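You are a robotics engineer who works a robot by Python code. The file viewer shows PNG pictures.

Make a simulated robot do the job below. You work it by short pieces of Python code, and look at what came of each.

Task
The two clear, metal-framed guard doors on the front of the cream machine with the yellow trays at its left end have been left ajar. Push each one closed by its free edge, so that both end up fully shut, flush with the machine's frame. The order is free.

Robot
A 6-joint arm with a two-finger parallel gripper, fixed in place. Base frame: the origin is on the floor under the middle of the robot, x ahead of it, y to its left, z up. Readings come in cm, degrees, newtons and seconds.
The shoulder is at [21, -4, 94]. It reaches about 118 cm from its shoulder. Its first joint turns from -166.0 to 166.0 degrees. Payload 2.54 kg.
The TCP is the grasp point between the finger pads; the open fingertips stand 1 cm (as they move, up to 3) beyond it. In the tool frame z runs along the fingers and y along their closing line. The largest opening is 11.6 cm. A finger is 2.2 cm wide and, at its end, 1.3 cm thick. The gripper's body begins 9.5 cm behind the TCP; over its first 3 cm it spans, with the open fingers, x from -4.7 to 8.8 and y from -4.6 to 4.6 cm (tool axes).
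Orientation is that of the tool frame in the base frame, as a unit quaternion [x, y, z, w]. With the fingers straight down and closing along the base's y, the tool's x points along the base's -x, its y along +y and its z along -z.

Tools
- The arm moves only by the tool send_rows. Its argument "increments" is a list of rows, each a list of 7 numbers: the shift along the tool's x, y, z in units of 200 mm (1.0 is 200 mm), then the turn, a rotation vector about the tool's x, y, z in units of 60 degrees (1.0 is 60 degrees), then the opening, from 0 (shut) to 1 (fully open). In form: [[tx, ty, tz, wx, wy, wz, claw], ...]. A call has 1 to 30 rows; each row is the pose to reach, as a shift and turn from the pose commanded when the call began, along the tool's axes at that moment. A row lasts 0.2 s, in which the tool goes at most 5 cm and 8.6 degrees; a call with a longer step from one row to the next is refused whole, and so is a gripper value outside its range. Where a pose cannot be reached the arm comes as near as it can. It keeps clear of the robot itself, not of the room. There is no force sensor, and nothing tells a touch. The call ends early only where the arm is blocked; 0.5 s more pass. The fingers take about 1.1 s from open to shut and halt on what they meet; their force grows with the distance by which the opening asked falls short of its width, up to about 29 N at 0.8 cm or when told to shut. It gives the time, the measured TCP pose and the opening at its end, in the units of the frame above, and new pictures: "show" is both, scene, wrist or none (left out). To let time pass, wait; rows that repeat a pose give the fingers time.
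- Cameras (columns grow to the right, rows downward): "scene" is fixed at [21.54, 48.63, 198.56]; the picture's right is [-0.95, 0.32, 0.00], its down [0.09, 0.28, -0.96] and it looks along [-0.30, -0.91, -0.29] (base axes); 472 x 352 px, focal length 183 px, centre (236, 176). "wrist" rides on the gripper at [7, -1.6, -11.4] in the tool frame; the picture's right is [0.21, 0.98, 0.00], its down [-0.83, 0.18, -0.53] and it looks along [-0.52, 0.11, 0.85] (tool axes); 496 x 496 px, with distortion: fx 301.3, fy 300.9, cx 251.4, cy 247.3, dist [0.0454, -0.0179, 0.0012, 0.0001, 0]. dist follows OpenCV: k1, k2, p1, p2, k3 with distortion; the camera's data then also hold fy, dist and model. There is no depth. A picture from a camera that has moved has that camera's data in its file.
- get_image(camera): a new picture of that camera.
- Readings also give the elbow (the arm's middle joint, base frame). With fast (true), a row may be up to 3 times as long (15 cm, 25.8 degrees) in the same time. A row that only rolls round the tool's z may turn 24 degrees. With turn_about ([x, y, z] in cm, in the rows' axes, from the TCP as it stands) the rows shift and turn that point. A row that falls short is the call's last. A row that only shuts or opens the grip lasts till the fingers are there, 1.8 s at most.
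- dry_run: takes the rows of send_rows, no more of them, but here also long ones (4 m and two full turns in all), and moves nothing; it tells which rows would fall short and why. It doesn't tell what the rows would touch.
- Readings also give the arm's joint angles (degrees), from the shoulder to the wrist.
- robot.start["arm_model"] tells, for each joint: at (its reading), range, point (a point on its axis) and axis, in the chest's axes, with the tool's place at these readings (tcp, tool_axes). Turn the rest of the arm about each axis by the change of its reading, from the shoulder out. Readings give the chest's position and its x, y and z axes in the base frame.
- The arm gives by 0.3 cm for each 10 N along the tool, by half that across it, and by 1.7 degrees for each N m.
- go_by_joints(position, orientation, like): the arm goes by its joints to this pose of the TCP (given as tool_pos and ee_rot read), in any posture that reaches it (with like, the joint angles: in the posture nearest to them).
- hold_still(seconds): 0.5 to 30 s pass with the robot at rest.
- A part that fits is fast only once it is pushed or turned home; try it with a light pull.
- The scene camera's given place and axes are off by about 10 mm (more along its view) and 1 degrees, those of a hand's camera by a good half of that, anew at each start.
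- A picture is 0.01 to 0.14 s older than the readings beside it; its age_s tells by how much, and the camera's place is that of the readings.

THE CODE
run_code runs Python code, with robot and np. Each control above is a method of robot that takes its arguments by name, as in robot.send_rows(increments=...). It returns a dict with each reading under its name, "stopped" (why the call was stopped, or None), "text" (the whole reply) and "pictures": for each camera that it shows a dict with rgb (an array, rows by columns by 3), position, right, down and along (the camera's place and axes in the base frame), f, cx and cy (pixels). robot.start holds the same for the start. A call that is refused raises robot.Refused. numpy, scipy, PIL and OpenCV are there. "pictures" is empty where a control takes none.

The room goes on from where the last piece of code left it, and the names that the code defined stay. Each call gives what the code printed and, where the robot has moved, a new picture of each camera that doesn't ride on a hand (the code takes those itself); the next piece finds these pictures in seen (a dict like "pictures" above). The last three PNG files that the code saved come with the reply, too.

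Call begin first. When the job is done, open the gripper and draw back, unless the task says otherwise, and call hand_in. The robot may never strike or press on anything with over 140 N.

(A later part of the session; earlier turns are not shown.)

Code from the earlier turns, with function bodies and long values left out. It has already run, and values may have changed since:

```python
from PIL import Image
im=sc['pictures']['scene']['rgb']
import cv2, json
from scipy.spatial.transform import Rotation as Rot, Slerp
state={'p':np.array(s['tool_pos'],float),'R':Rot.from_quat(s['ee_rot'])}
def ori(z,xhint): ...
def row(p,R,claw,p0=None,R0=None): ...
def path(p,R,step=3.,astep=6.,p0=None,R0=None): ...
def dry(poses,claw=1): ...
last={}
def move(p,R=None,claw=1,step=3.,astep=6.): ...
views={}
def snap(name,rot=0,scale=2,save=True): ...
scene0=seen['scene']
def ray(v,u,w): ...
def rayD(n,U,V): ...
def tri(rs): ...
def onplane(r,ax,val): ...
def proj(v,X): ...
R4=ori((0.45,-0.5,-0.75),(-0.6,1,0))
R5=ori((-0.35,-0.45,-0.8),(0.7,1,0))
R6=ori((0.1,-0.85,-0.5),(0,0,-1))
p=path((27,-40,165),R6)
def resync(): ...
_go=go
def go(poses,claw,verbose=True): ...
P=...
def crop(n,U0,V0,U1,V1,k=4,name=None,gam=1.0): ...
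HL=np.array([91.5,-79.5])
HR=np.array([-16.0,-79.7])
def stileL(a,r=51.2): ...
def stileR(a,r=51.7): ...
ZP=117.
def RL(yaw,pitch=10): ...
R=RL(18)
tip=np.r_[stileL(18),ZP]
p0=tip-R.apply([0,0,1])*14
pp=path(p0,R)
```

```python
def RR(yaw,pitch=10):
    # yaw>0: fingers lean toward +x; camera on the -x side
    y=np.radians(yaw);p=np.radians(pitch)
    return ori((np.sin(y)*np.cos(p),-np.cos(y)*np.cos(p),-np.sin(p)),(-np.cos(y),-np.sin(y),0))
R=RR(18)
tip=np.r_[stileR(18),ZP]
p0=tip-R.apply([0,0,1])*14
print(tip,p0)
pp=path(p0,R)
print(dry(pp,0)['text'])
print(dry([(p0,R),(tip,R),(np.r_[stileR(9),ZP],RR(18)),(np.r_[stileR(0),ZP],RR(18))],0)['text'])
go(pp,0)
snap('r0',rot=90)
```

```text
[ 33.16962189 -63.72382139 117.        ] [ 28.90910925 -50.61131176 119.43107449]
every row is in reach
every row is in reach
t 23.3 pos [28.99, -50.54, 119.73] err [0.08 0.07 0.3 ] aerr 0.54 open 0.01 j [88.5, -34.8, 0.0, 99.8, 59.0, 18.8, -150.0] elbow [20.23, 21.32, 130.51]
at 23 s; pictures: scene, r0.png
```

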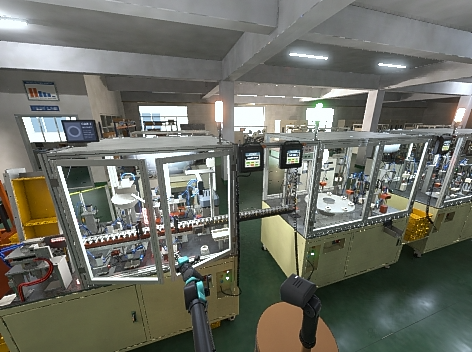

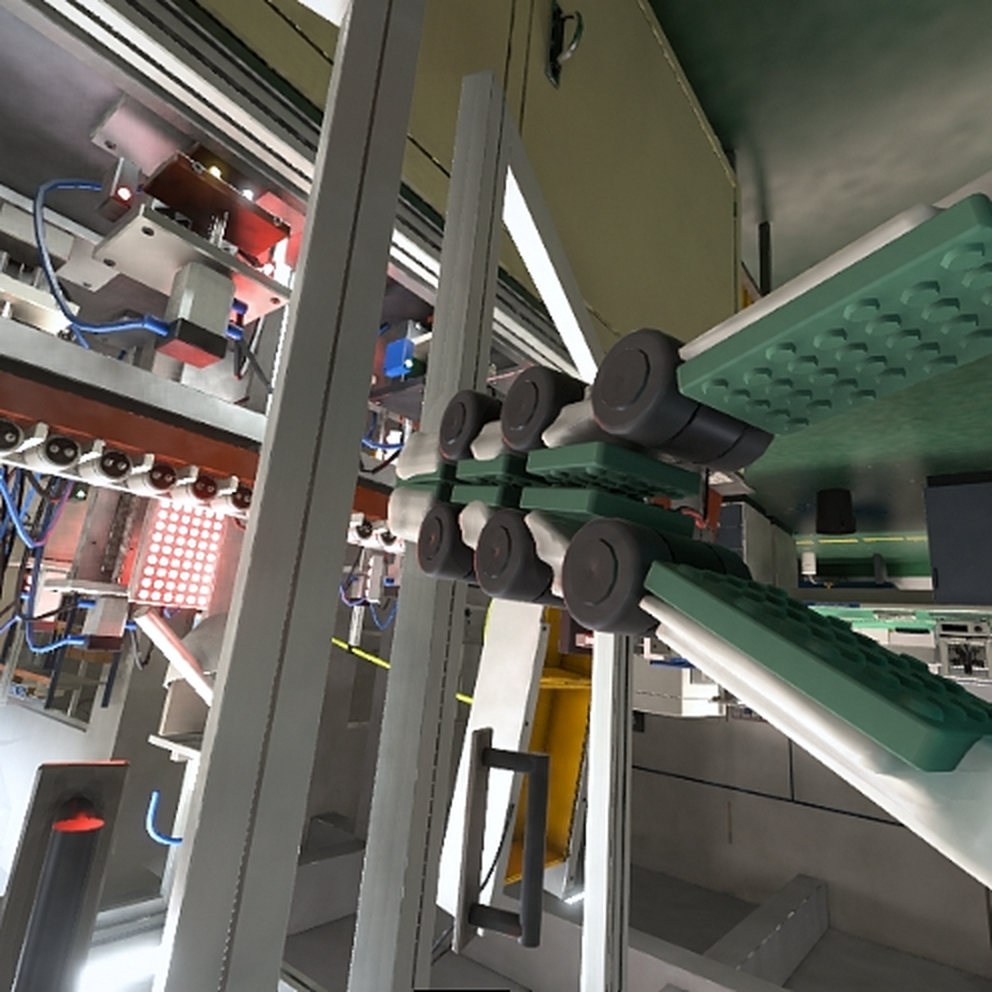

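```python
def door_lines(side,a):
    H=HL if side=='L' else HR; sg=-1 if side=='L' else 1
    a=np.radians(a); u=np.array([sg*np.cos(a),np.sin(a)])
    rin=49.6 if side=='L' else 50.1
    L=[]
    for r in (rin,rin+3.5):
        q=H+u*r; L.append(np.array([[q[0],q[1],z] for z in np.linspace(89.8,177,60)]))
    for z in (92.5,174.1):
        L.append(np.array([[*(H+u*r),z] for r in np.linspace(3.5,rin,40)]))
    return L
def overlay(v,name,aL,aR,rot=0,k=2,pts=()):
    I=cv2.resize(v['rgb'],None,fx=k,fy=k,interpolation=cv2.INTER_CUBIC).copy()
    for side,a,c in (('L',aL,(255,0,0)),('R',aR,(0,255,255))):
        for L in door_lines(side,a):
            X=L-v['position']; ok=(X@v['along'])>0.55*np.linalg.norm(X,axis=1)
            for q in proj(v,L[ok]) if ok.any() else []:
                cv2.circle(I,(int(q[0]*k),int(q[1]*k)),1,c,-1)
    for p in pts:
        q=proj(v,p)[0]; cv2.circle(I,(int(q[0]*k),int(q[1]*k)),3,(255,0,255),-1)
    Image.fromarray(I).rotate(rot).save(name+'.png')
def tippts():
    p=np.array(last['tool_pos']);R=Rot.from_quat(last['ee_rot'])
    return [p+R.apply([x,0,3.0]) for x in (1.1,-1.1)]
overlay(views['r0'],'r0o',18,18,rot=-90,pts=tippts())
R=RR(18)
move(tip-R.apply([0,0,1])*4.8,R,claw=0,step=1.5)
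v=snap('r1',save=False); overlay(v,'r1o',18,18,rot=-90,pts=tippts())
```

```text
t 25.2 pos [31.8, -59.22, 117.93] err [0.09 0.01 0.1 ] aerr 0.57 open 0.01 j [83.9, -19.1, 0.0, 110.5, 49.5, 15.1, -140.1] elbow [19.32, 10.55, 135.97]
at 25 s; pictures: scene, r0o.png, r1o.png
```

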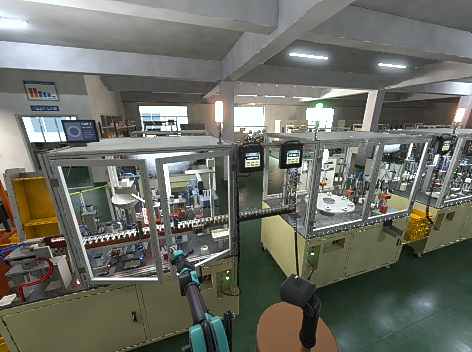

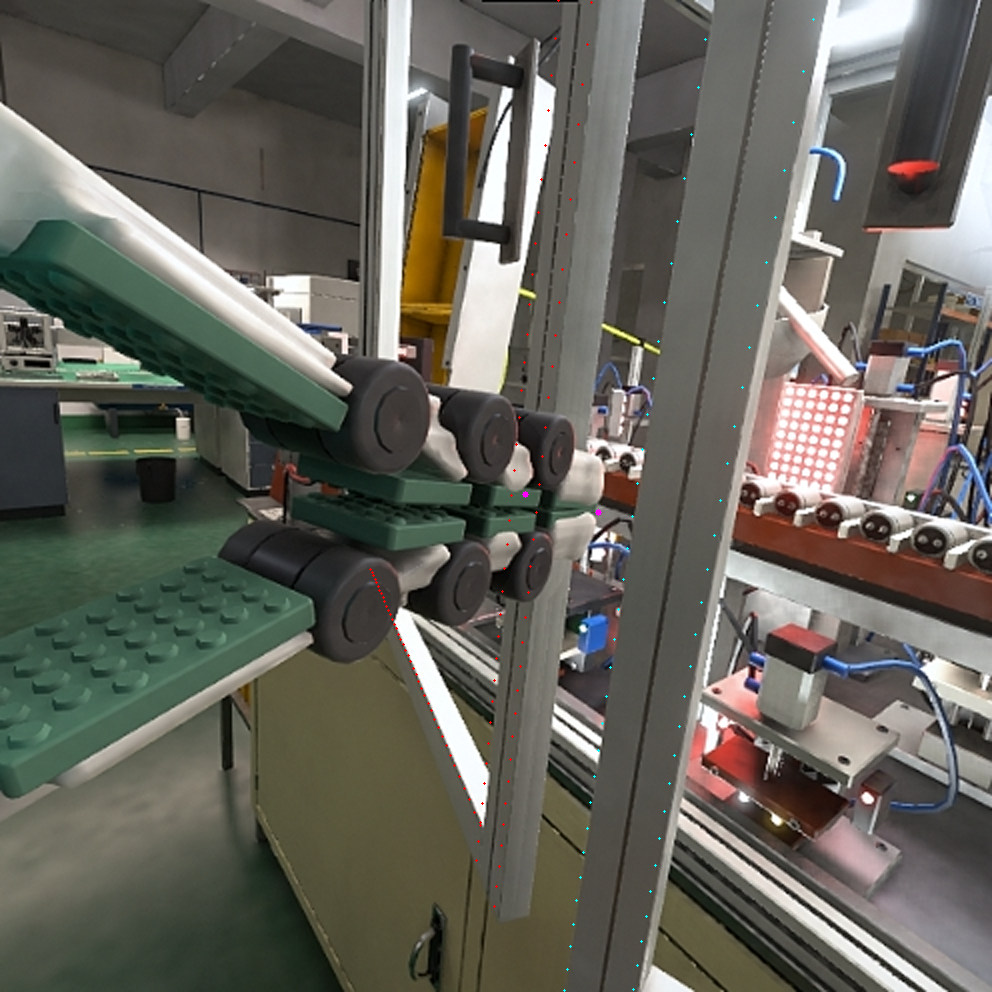

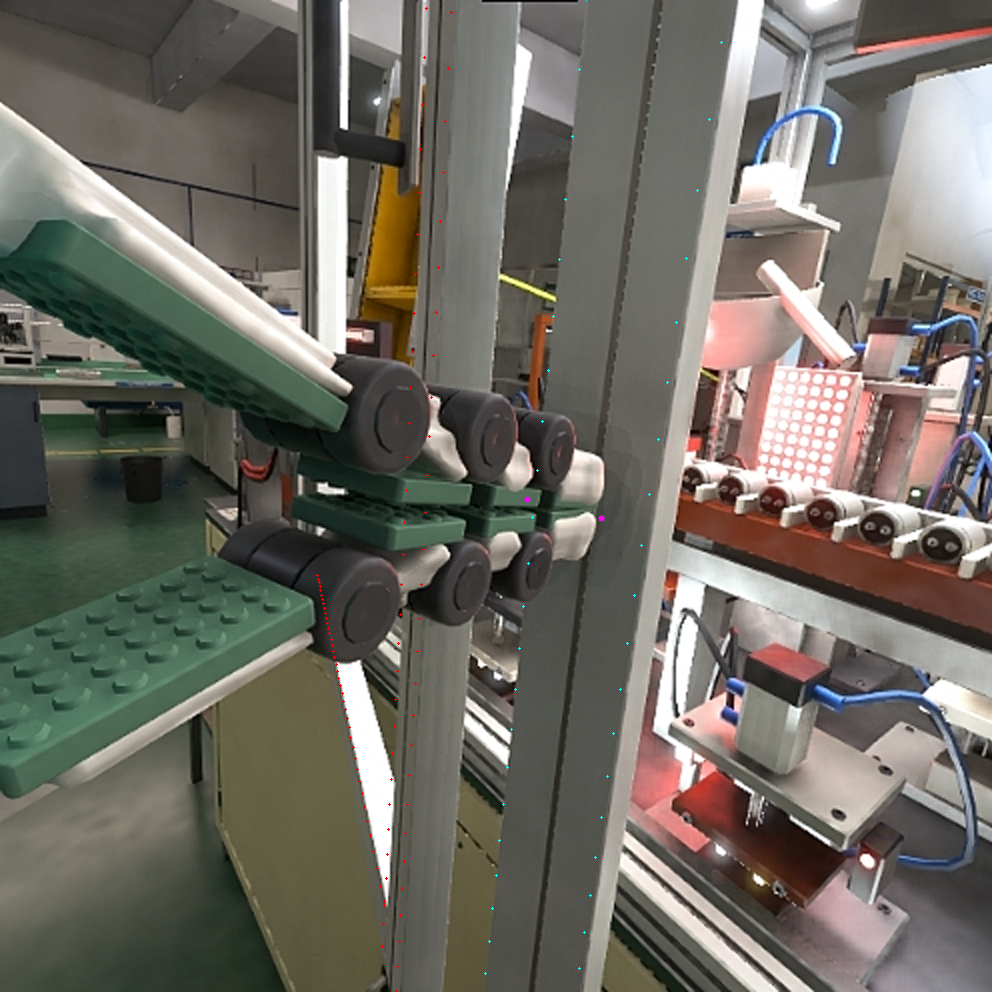

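```python
C=np.array([0.8,0,3.05])
def poseR(a,yaw):
    R=RR(yaw); return (np.r_[stileR(a,51.2),ZP]-R.apply(C),R)
def yawR(a): return 22-4*np.clip(a,0,18)/18
pp=[poseR(a,yawR(a)) for a in np.arange(19.5,8.9,-0.5)]
go(pp,0)
v=snap('r2',save=False); overlay(v,'r2o',18,9,rot=-90,pts=tippts())
```

```text
t 30.8 pos [34.56, -68.77, 117.85] err [ 0.27 -0.18  0.32] aerr 0.54 open 0.01 j [82.7, -5.0, 0.0, 114.4, 51.9, 15.6, -142.9] elbow [20.15, -0.27, 138.24]
at 31 s; pictures: scene, r2o.png
```

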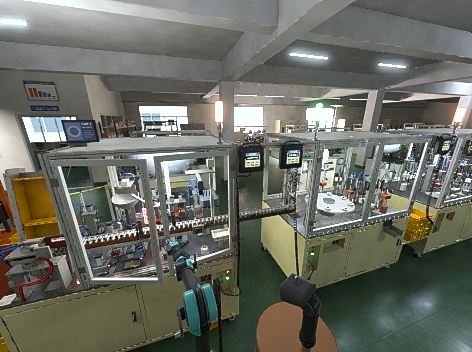

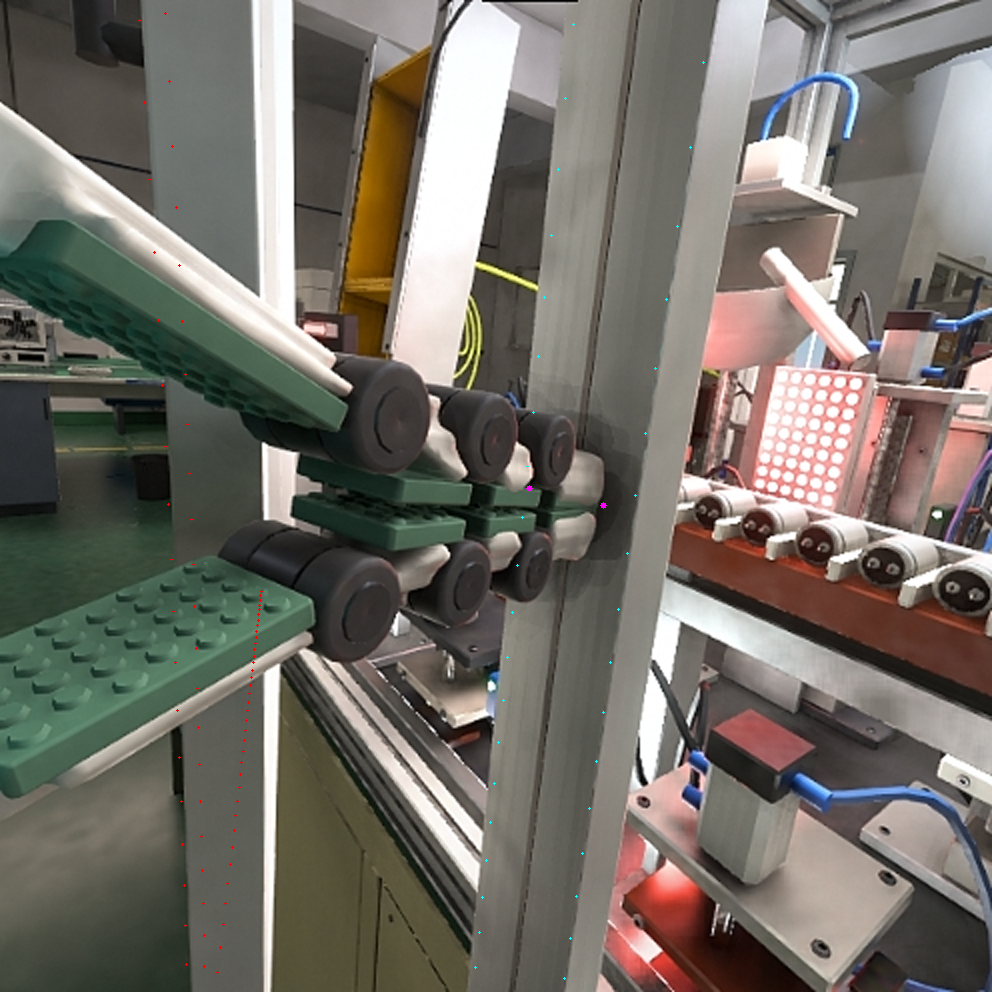

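```python
pp=[poseR(a,yawR(a)) for a in np.arange(8.5,1.4,-0.5)]
go(pp,0)
v=snap('r3',save=False); overlay(v,'r3o',18,1.5,rot=-90,pts=tippts())
Image.fromarray(robot.get_image(camera='scene')['pictures']['scene']['rgb']).crop((20,130,260,310)).resize((1440,1080),Image.LANCZOS).save('sc.png')
```

```text
t 34.2 pos [34.92, -75.21, 117.64] err [0.1  0.06 0.11] aerr 0.51 open 0.01 j [83.9, 3.7, 0.0, 114.4, 56.6, 17.9, -147.9] elbow [21.18, -6.99, 138.58]
at 34 s; pictures: scene, r3o.png, sc.png
```

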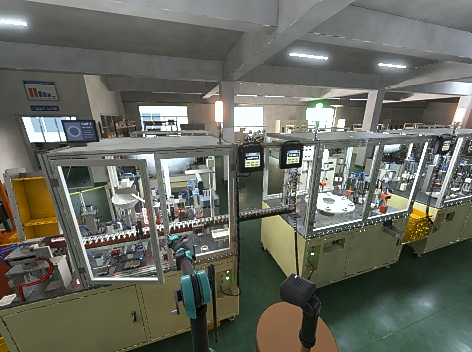

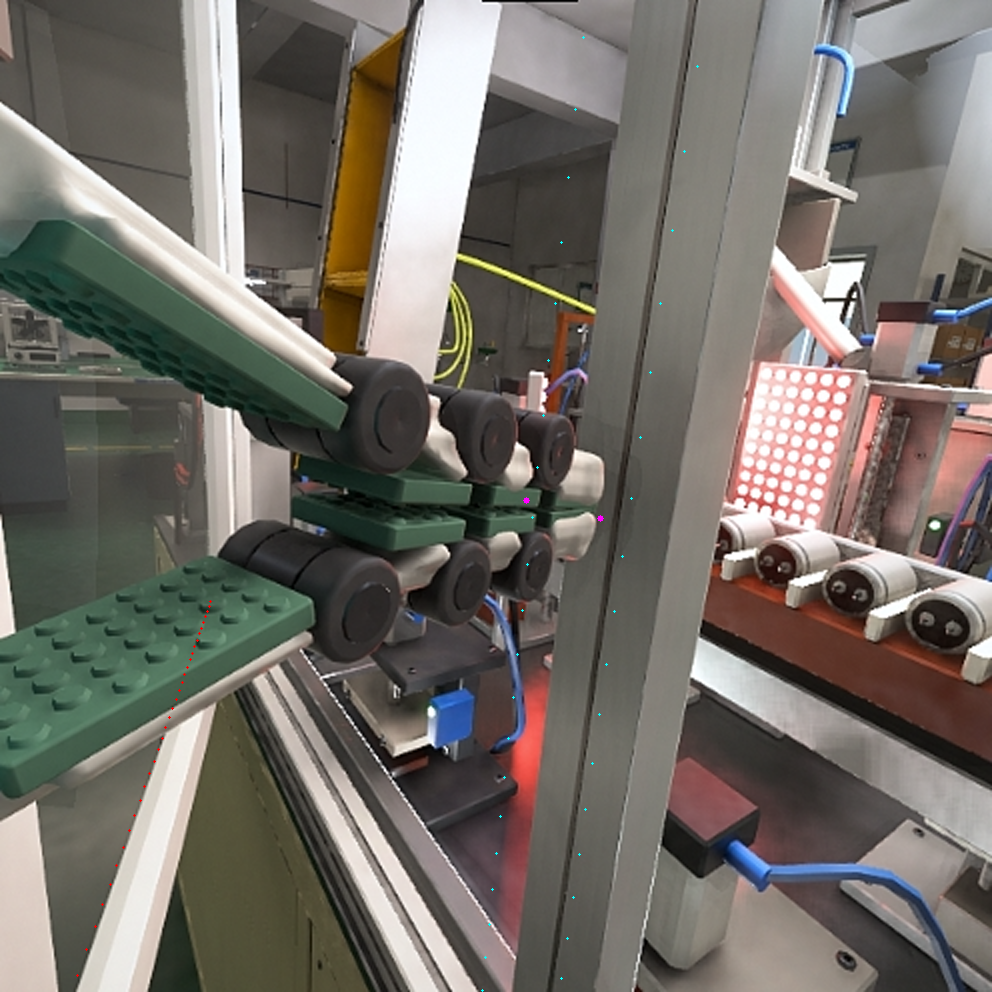

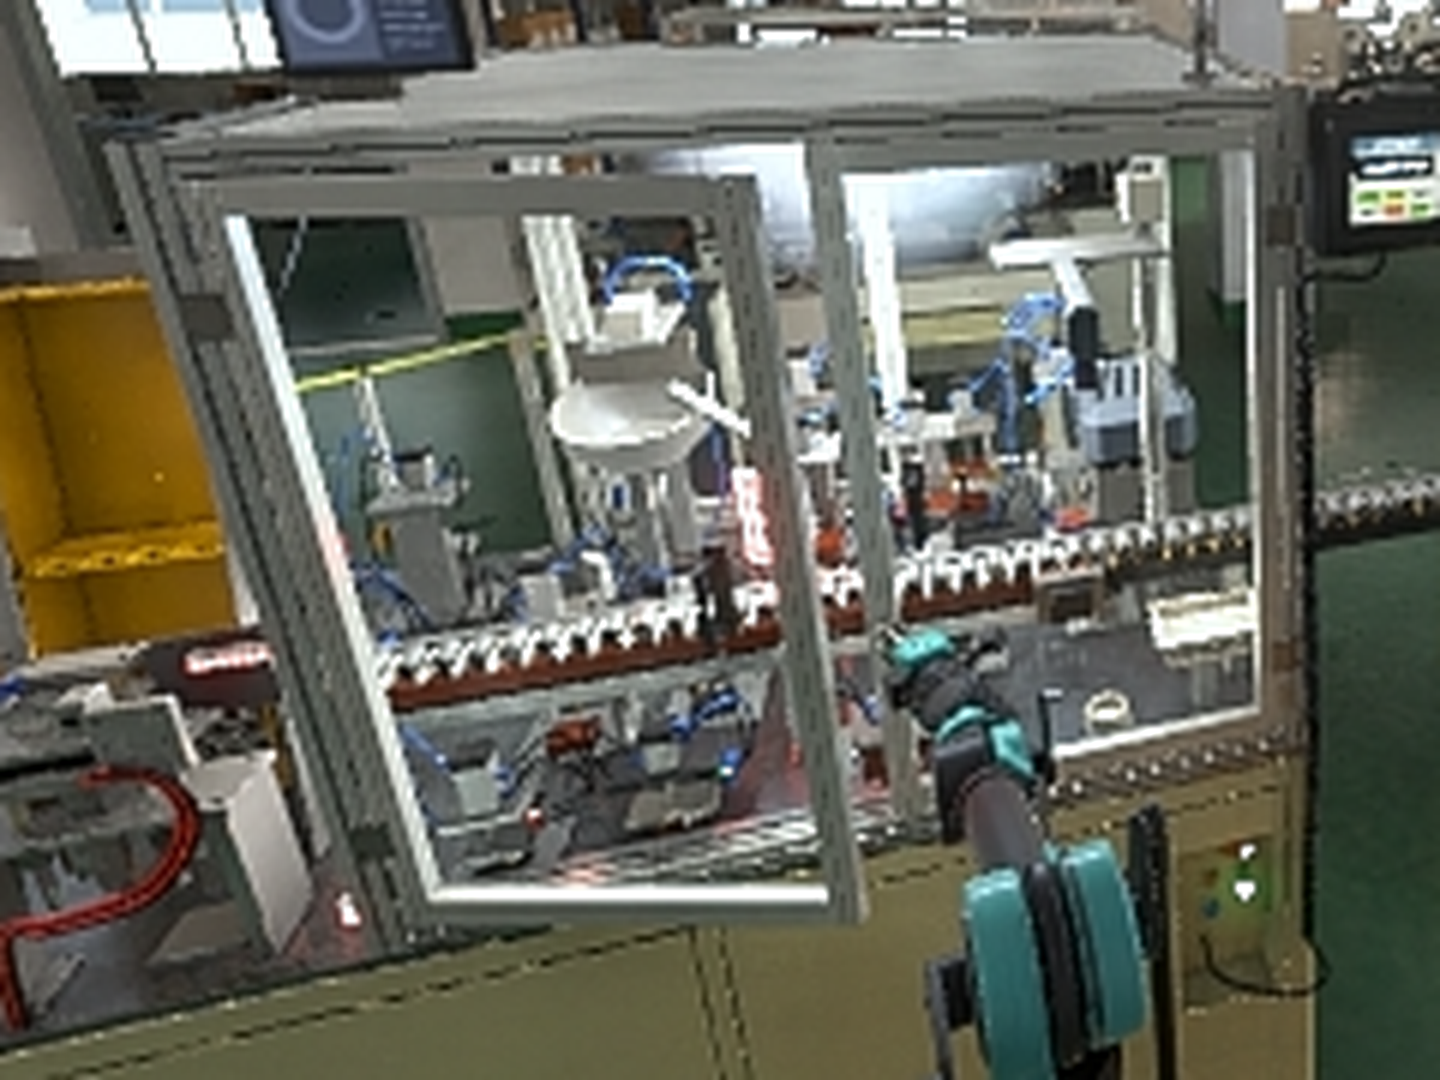

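```python
overlay(views['r3'],'r3o',18,-0.7,rot=-90,pts=tippts())
a=scene0['rgb'][140:300,120:190]; b=seen['scene']['rgb'][140:300,120:190]; c=robot.get_image(camera='scene')['pictures']['scene']['rgb'][140:300,120:190]
Image.fromarray(np.hstack([im[140:300,120:190],a,b,c])).resize((280*6,160*6),Image.NEAREST).save('cmp.png')
def rayM90(n,U,V): # picture shown with rot=-90, scale 2
    return ray(views[n],V/2,(992-U)/2)
for U,V in [(686,20),(570,900)]:
    o,d=rayM90('r3',U,V)
    ts=np.linspace(5,60,2000); X=o+ts[:,None]*d
    i=np.argmin(abs(np.linalg.norm(X[:,:2]-HR,axis=1)-51.5)+100*(X[:,1]<-90)); print('r3',X[i])
for U,V in [(643,20),(521,900)]:
    o,d=rayM90('r2',U,V)
    ts=np.linspace(5,60,2000); X=o+ts[:,None]*d
    i=np.argmin(abs(np.linalg.norm(X[:,:2]-HR,axis=1)-51.5)+100*(X[:,1]<-90)); print('r2',X[i],stileR(9,51.5))
```

```text
r3 [ 35.49770578 -79.40584897 128.27495482]
r3 [ 35.50105957 -79.88468605 103.75982041]
r2 [ 34.82758285 -71.38472355 127.70270332] [ 34.86594954 -71.64362505]
r2 [ 34.74291162 -70.92624253 105.29412294] [ 34.86594954 -71.64362505]
at 34 s; pictures: r3o.png, cmp.png
```

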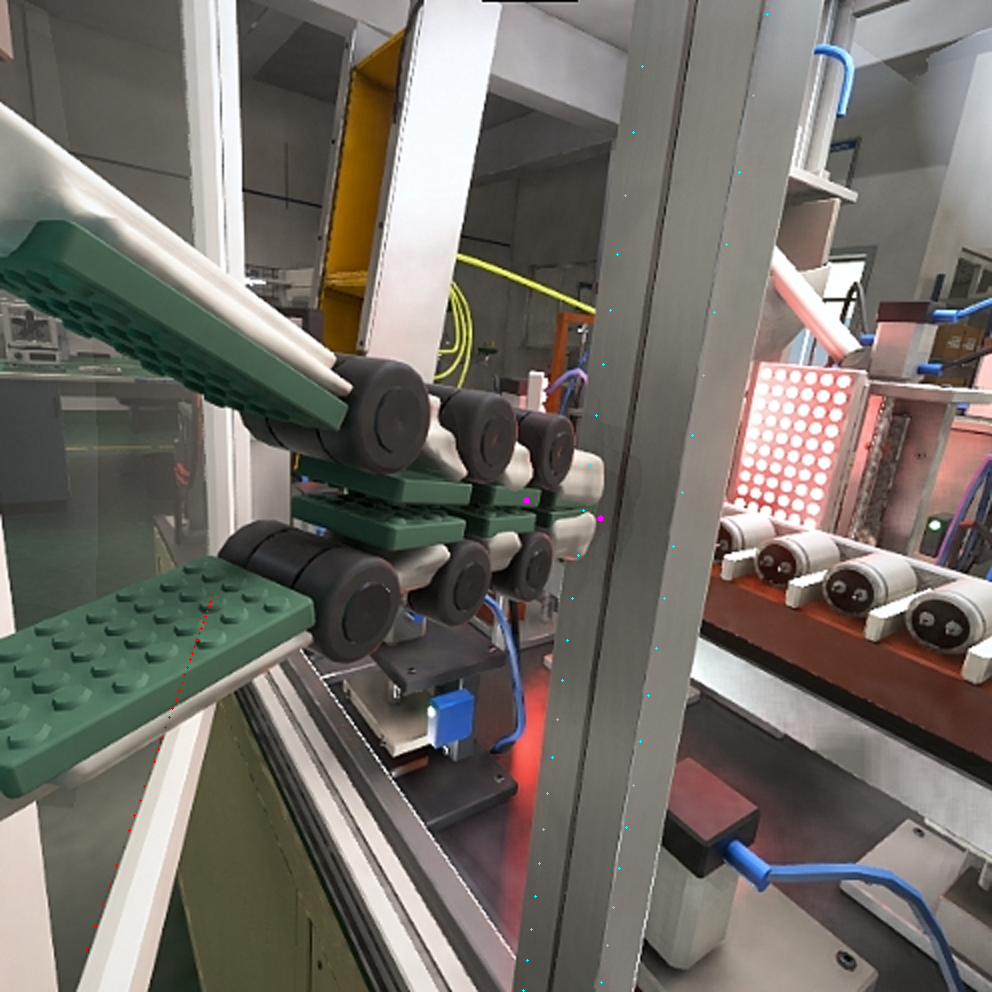

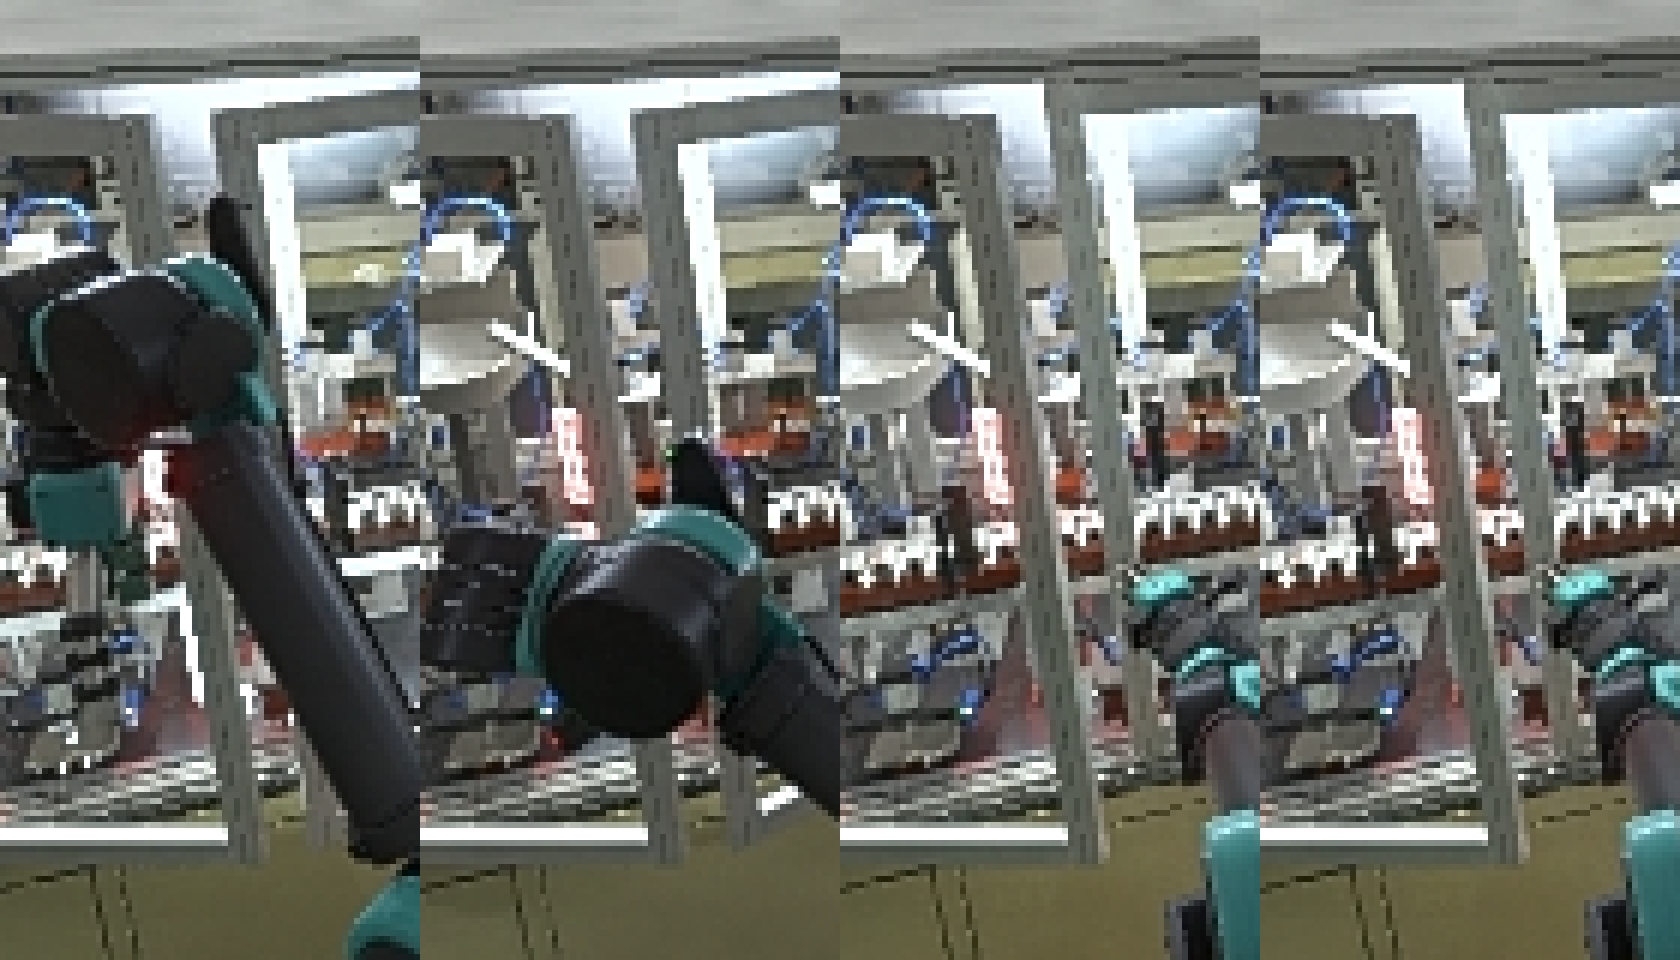

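```python
def groove(v,H,r=51.5,zs=(104,108,112,122,126),guess=-79.7):
    # find the dark groove of the stile near its expected place; return y of the groove
    g=cv2.cvtColor(v['rgb'],cv2.COLOR_RGB2GRAY).astype(np.float32)
    from scipy.ndimage import map_coordinates
    ys=np.arange(guess-1.2,guess+1.2,0.02); res=[]
    sg=1 if H[0]<0 else -1
    for z in zs:
        prof=np.zeros(len(ys))
        for dz in np.linspace(-1,1,15):
            X=np.array([[H[0]+sg*np.sqrt(r*r-(y-H[1])**2),y,z+dz] for y in ys]); q=proj(v,X)
            prof+=map_coordinates(g,[q[:,1]-.5,q[:,0]-.5],order=1)
        k=10; d=prof[k:-k]-0.5*(prof[:-2*k]+prof[2*k:])
        res.append(round(float(ys[k:-k][np.argmin(d)]),2))
    return res
print('r3',groove(views['r3'],HR))
for a in (0.7,0.1,-0.3,-0.7):
    go([poseR(a,22)],0)
    v=snap('r4',save=False); print(a,groove(v,HR))
overlay(v,'r4o',18,0,rot=-90,pts=tippts())
```

```text
r3 [-79.54, -79.58, -79.56, -79.62, -79.64]
t 34.8 pos [34.84, -76.02, 117.89] err [ 0.03 -0.03  0.36] aerr 0.33 open 0.01 j [84.4, 4.7, 0.0, 114.1, 58.0, 18.8, -149.3] elbow [21.48, -7.68, 138.31]
0.7 [-79.62, -79.64, -79.64, -79.68, -79.7]
t 35.5 pos [34.93, -76.45, 117.93] err [0.11 0.08 0.4 ] aerr 0.33 open 0.01 j [84.4, 5.2, 0.0, 114.1, 58.0, 18.8, -149.4] elbow [21.29, -8.03, 138.57]
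0.1 [-79.68, -79.7, -79.7, -79.74, -79.74]
t 36.1 pos [34.97, -76.85, 117.9] err [0.15 0.03 0.37] aerr 0.33 open 0.01 j [84.4, 5.7, 0.0, 114.1, 58.1, 18.8, -149.4] elbow [21.3, -8.33, 138.64]
-0.3 [-79.78, -79.82, -79.8, -79.82, -79.84]
t 36.5 pos [34.97, -77.1, 117.83] err [0.16 0.14 0.3 ] aerr 0.33 open 0.01 j [84.5, 6.1, 0.0, 114.0, 58.1, 18.9, -149.5] elbow [21.38, -8.71, 137.97]
-0.7 [-79.66, -79.68, -79.68, -79.7, -79.72]
at 36 s; pictures: scene, r4o.png
```

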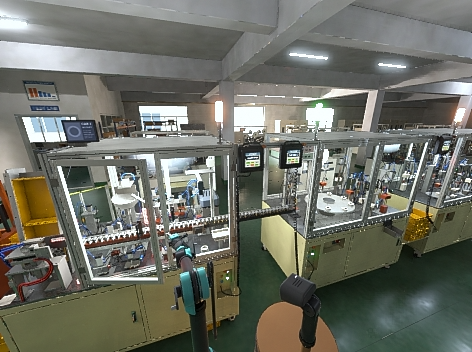

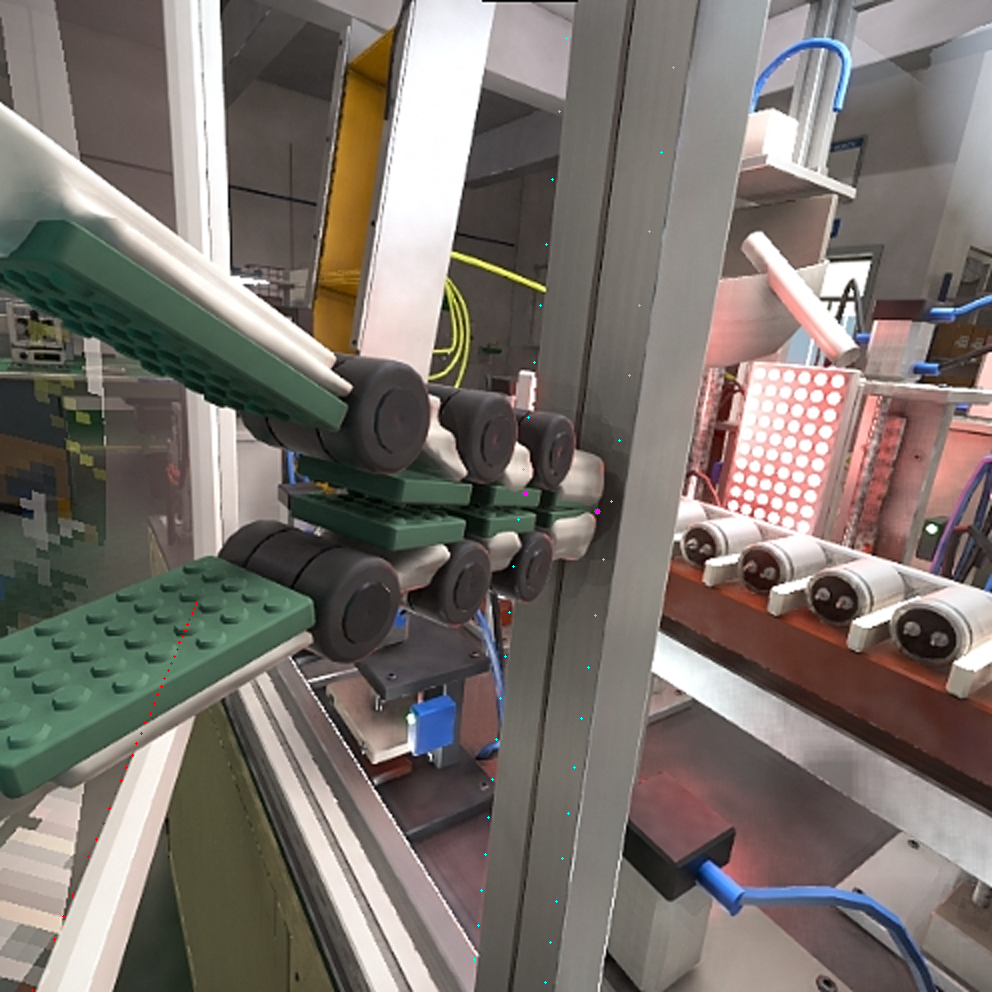

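```python
for a in (-1.05,-1.4):
    go([poseR(a,22)],0)
    v=snap('r5',save=False); print(a,groove(v,HR))
    if last['tool_pos'][1]-state['p'][1]>0.55: break
overlay(v,'r5o',18,0,rot=-90,pts=tippts())
```

```text
t 36.8 pos [34.96, -77.12, 117.86] err [0.15 0.43 0.33] aerr 0.28 open 0.01 j [84.5, 6.2, 0.0, 114.0, 58.2, 19.0, -149.5] elbow [21.64, -8.81, 138.32]
-1.05 [-79.66, -79.68, -79.68, -79.7, -79.72]
t 37.2 pos [34.96, -77.14, 117.86] err [0.16 0.73 0.33] aerr 0.33 open 0.01 j [84.5, 6.3, 0.0, 114.1, 58.4, 19.0, -149.8] elbow [21.74, -8.92, 138.02]
-1.4 [-79.46, -79.48, -79.46, -79.46, -79.48]
at 37 s; pictures: scene, r5o.png
```

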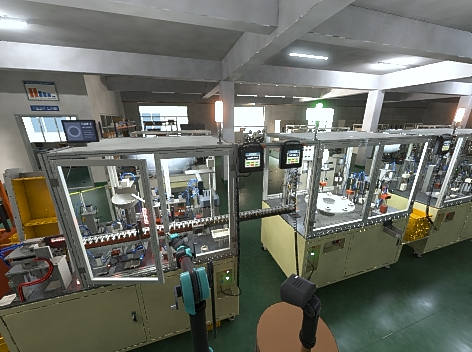

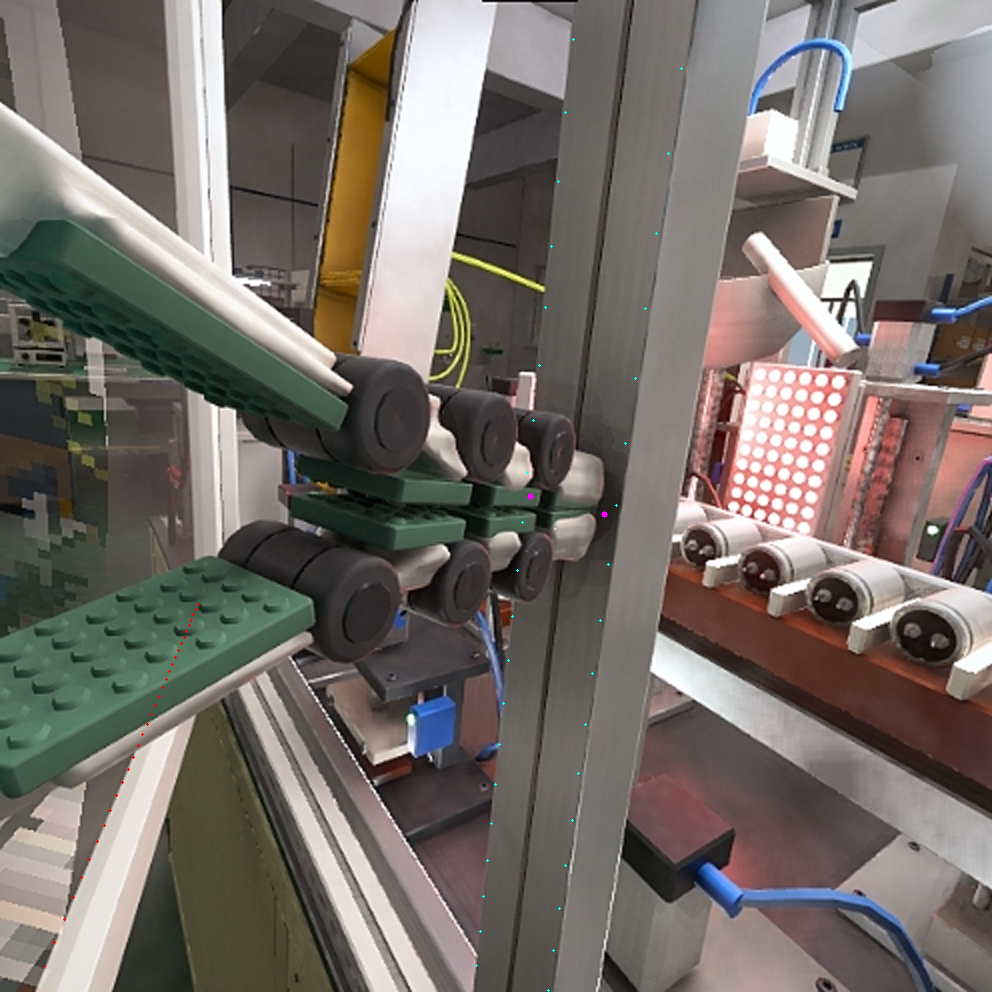

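```python
R=state['R']
move(state['p']-R.apply([0,0,1])*4,R,claw=0,step=1.0)
v=snap('r6',save=False); print(groove(v,HR))
move((26,-50,120),RR(18,18),claw=0,step=2.5)
CL=np.array([0,0,2.8])
def poseL(a,r=51.0):
    R=RR(-np.clip(a,0,18)); return (np.r_[stileL(a,r),ZP]-R.apply(CL),R)
pL,Rl=poseL(18)
move((36,-49,120),RR(0,22),claw=0,step=2,astep=3)
move(pL-Rl.apply([0,0,1])*10,Rl,claw=0,step=2,astep=3)
v=snap('l0',save=False); overlay(v,'l0o',18,0,rot=-90,pts=tippts())
print(dry([poseL(a) for a in np.arange(20,-2,-1)],0)['text'])
```

```text
t 38.4 pos [33.33, -74.28, 118.48] err [ 0.   -0.07  0.26] aerr 0.33 open 0.01 j [85.9, 1.9, 0.0, 113.4, 60.2, 20.1, -151.7] elbow [21.19, -5.59, 138.59]
[-79.68, -79.7, -79.7, -79.74, -79.8]
t 41.6 pos [26.2, -50.08, 119.99] err [ 0.2  -0.08 -0.01] aerr 0.7 open 0.01 j [94.6, -35.0, 0.0, 94.4, 50.2, 28.0, -143.6] elbow [23.2, 21.39, 130.47]
t 43.5 pos [36.16, -49.02, 120.25] err [ 0.16 -0.02  0.25] aerr 0.62 open 0.01 j [55.5, -30.2, 0.0, 94.4, -55.0, 40.2, -27.7] elbow [8.32, 14.69, 132.59]
t 45.5 pos [47.17, -51.83, 119.46] err [ 0.28 -0.08  0.24] aerr 0.37 open 0.01 j [36.5, -6.4, 0.0, 111.4, -79.5, 71.9, -3.0] elbow [16.78, -0.82, 138.05]
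every row is in reach
at 46 s; pictures: scene, l0o.png
```

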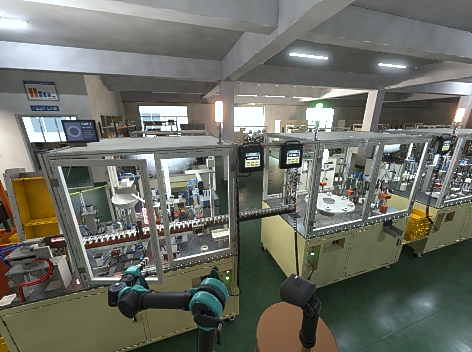

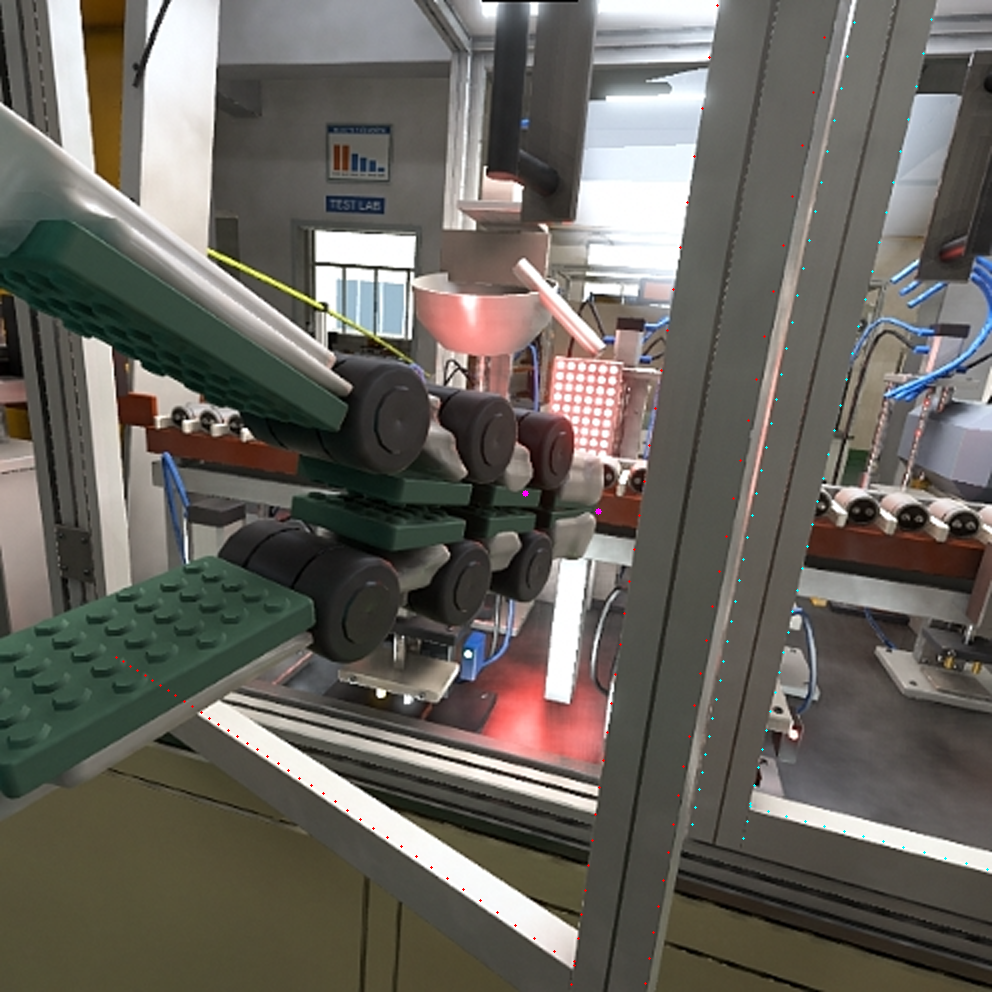

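```python
p1,R1=poseL(20,51.2)
move(p1,R1,claw=0,step=1.5)
v=snap('l1',save=False); overlay(v,'l1o',18,0,rot=-90,pts=tippts())
go([poseL(a,51.2) for a in np.arange(19.5,8.9,-0.5)],0)
v=snap('l2',save=False); overlay(v,'l2o',9,0,rot=-90,pts=tippts())
```

```text
t 47.8 pos [44.5, -59.38, 117.88] err [ 0.26 -0.01  0.39] aerr 0.3 open 0.01 j [46.4, -1.5, 0.0, 114.3, -78.6, 62.2, -5.1] elbow [20.3, -3.31, 138.52]
t 52.5 pos [41.49, -68.77, 118.02] err [ 0.13 -0.    0.53] aerr 0.44 open 0.01 j [59.4, 1.9, 0.0, 114.2, -74.5, 40.7, -11.5] elbow [21.5, -5.24, 138.14]
at 53 s; pictures: scene, l1o.png, l2o.png
```

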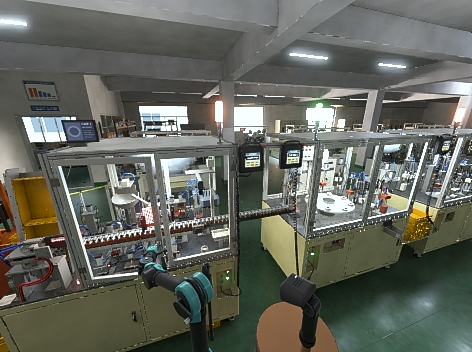

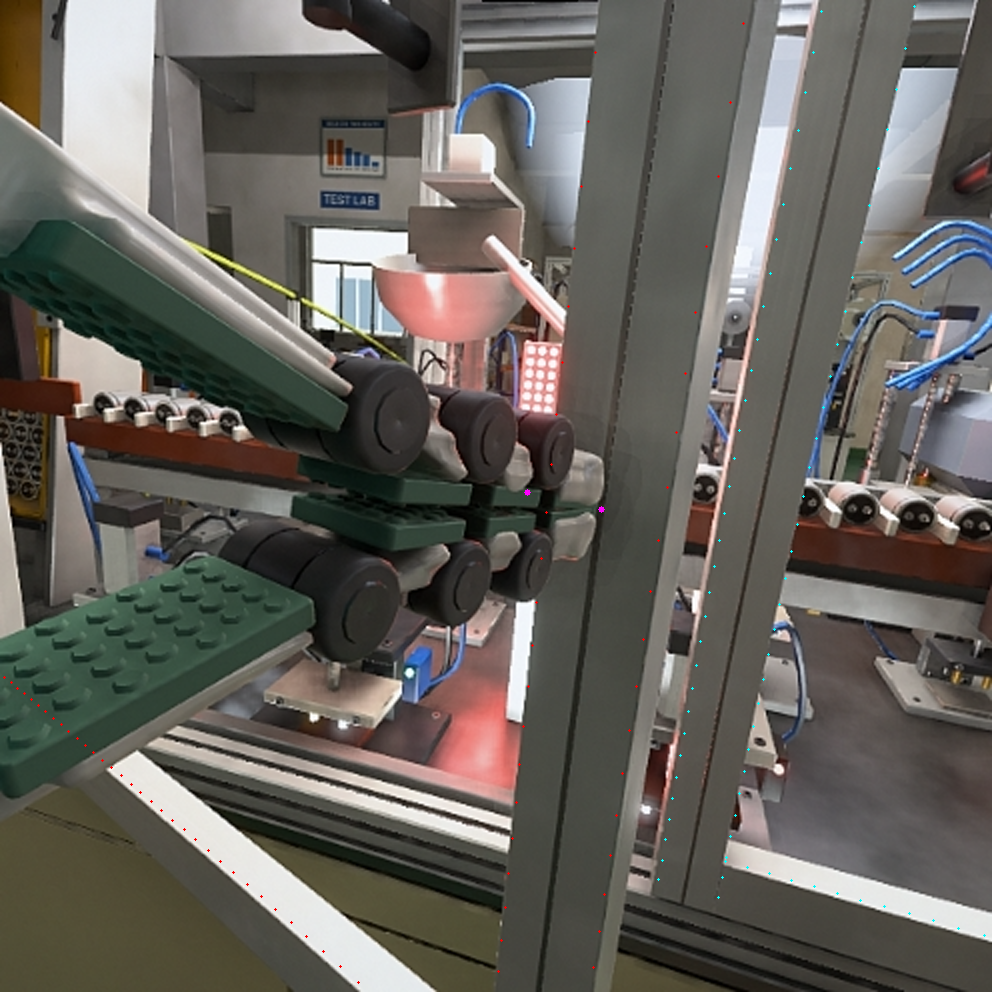

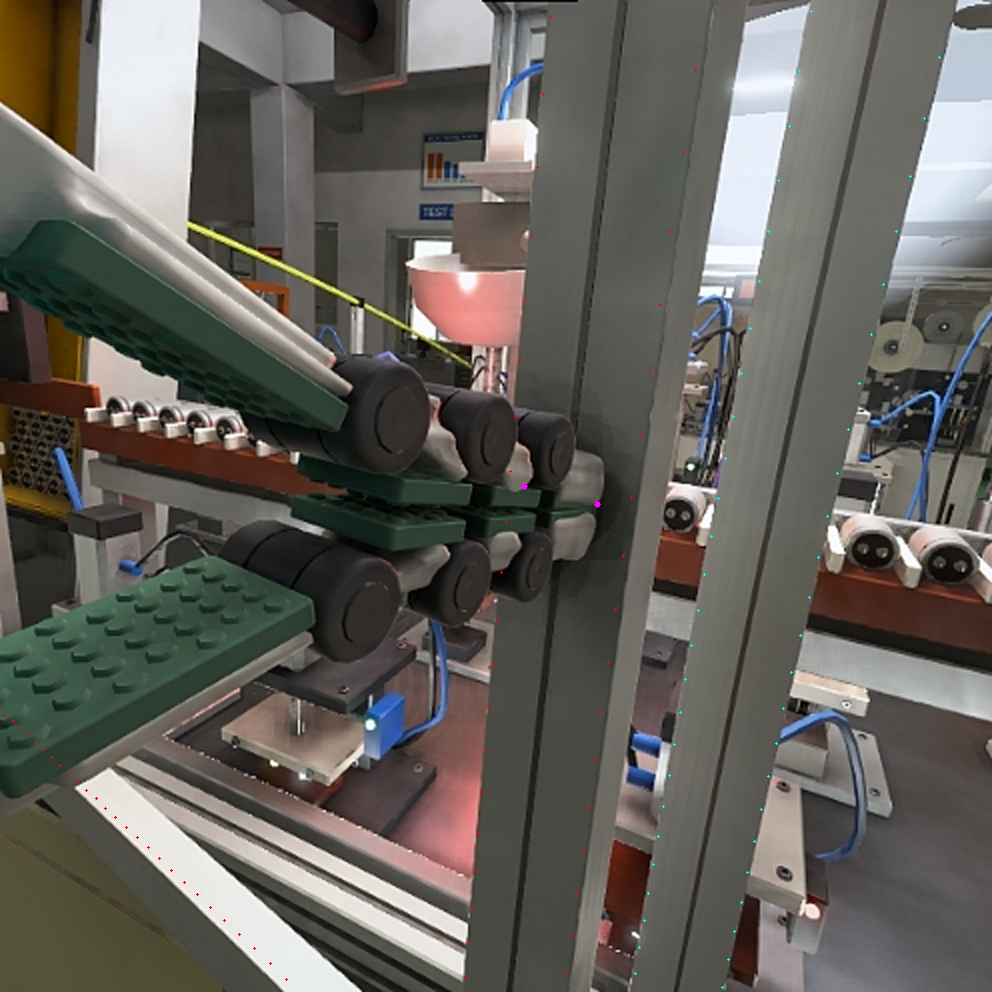

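```python
go([poseL(a,51.2) for a in np.arange(8.5,1.4,-0.5)],0)
v=snap('l3',save=False); overlay(v,'l3o',0,0,rot=-90,pts=tippts()); print(groove(v,HL,51.4))
for a in (0.7,0.1,-0.3,-0.65,-1.0,-1.3):
    go([poseL(a,51.2)],0)
    v=snap('l4',save=False); print(a,groove(v,HL,51.4),groove(v,HR))
    if last['tool_pos'][1]-state['p'][1]>0.5: break
overlay(v,'l4o',0,0,rot=-90,pts=tippts())
```

```text
t 55.9 pos [40.49, -75.44, 117.7] err [ 0.1  -0.04  0.21] aerr 0.75 open 0.01 j [66.8, 6.7, 0.0, 113.8, -67.4, 27.0, -20.0] elbow [23.02, -8.71, 138.1]
[-79.84, -79.86, -79.84, -79.84, -80.26]
t 56.6 pos [40.42, -76.0, 117.8] err [0.08 0.12 0.31] aerr 0.57 open 0.01 j [67.5, 7.2, 0.0, 114.0, -67.1, 25.3, -20.8] elbow [22.94, -9.5, 138.09]
0.7 [-79.8, -79.78, -79.8, -79.8, -80.14] [-79.8, -79.14, -79.14, -79.24, -79.08]
t 57.2 pos [40.44, -76.64, 117.79] err [0.14 0.01 0.3 ] aerr 0.51 open 0.01 j [67.9, 7.7, 0.0, 113.9, -66.1, 24.5, -21.8] elbow [23.31, -9.36, 138.16]
0.1 [-79.92, -79.92, -79.92, -80.26, -80.28] [-79.08, -78.88, -78.94, -79.08, -79.2]
t 57.7 pos [40.37, -77.07, 117.87] err [ 0.07 -0.06  0.38] aerr 0.6 open 0.01 j [68.1, 8.2, 0.0, 113.7, -66.0, 24.4, -22.0] elbow [23.2, -9.77, 138.03]
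-0.3 [-79.84, -79.84, -79.84, -80.18, -80.2] [-79.56, -78.7, -78.8, -79.04, -79.14]
t 58.4 pos [40.44, -77.27, 117.77] err [0.14 0.05 0.28] aerr 0.6 open 0.01 j [68.2, 8.5, 0.0, 113.8, -65.9, 24.3, -22.1] elbow [23.47, -9.92, 137.91]
-0.65 [-79.7, -79.7, -79.68, -79.98, -80.02] [-79.66, -79.04, -79.04, -79.04, -79.0]
t 58.7 pos [40.42, -77.37, 117.76] err [0.11 0.27 0.27] aerr 0.67 open 0.01 j [68.3, 8.6, 0.0, 113.7, -65.8, 24.2, -22.3] elbow [23.56, -10.32, 137.95]
-1.0 [-79.94, -79.92, -79.9, -80.2, -80.2] [-80.0, -78.84, -78.88, -79.08, -79.08]
t 59.1 pos [40.42, -77.39, 117.77] err [0.11 0.51 0.28] aerr 0.6 open 0.01 j [68.3, 8.7, 0.0, 113.7, -65.6, 24.2, -22.5] elbow [23.56, -10.32, 137.95]
-1.3 [-79.94, -79.92, -79.9, -80.2, -80.18] [-80.04, -78.84, -78.88, -79.06, -79.08]
at 59 s; pictures: scene, l3o.png, l4o.png
```

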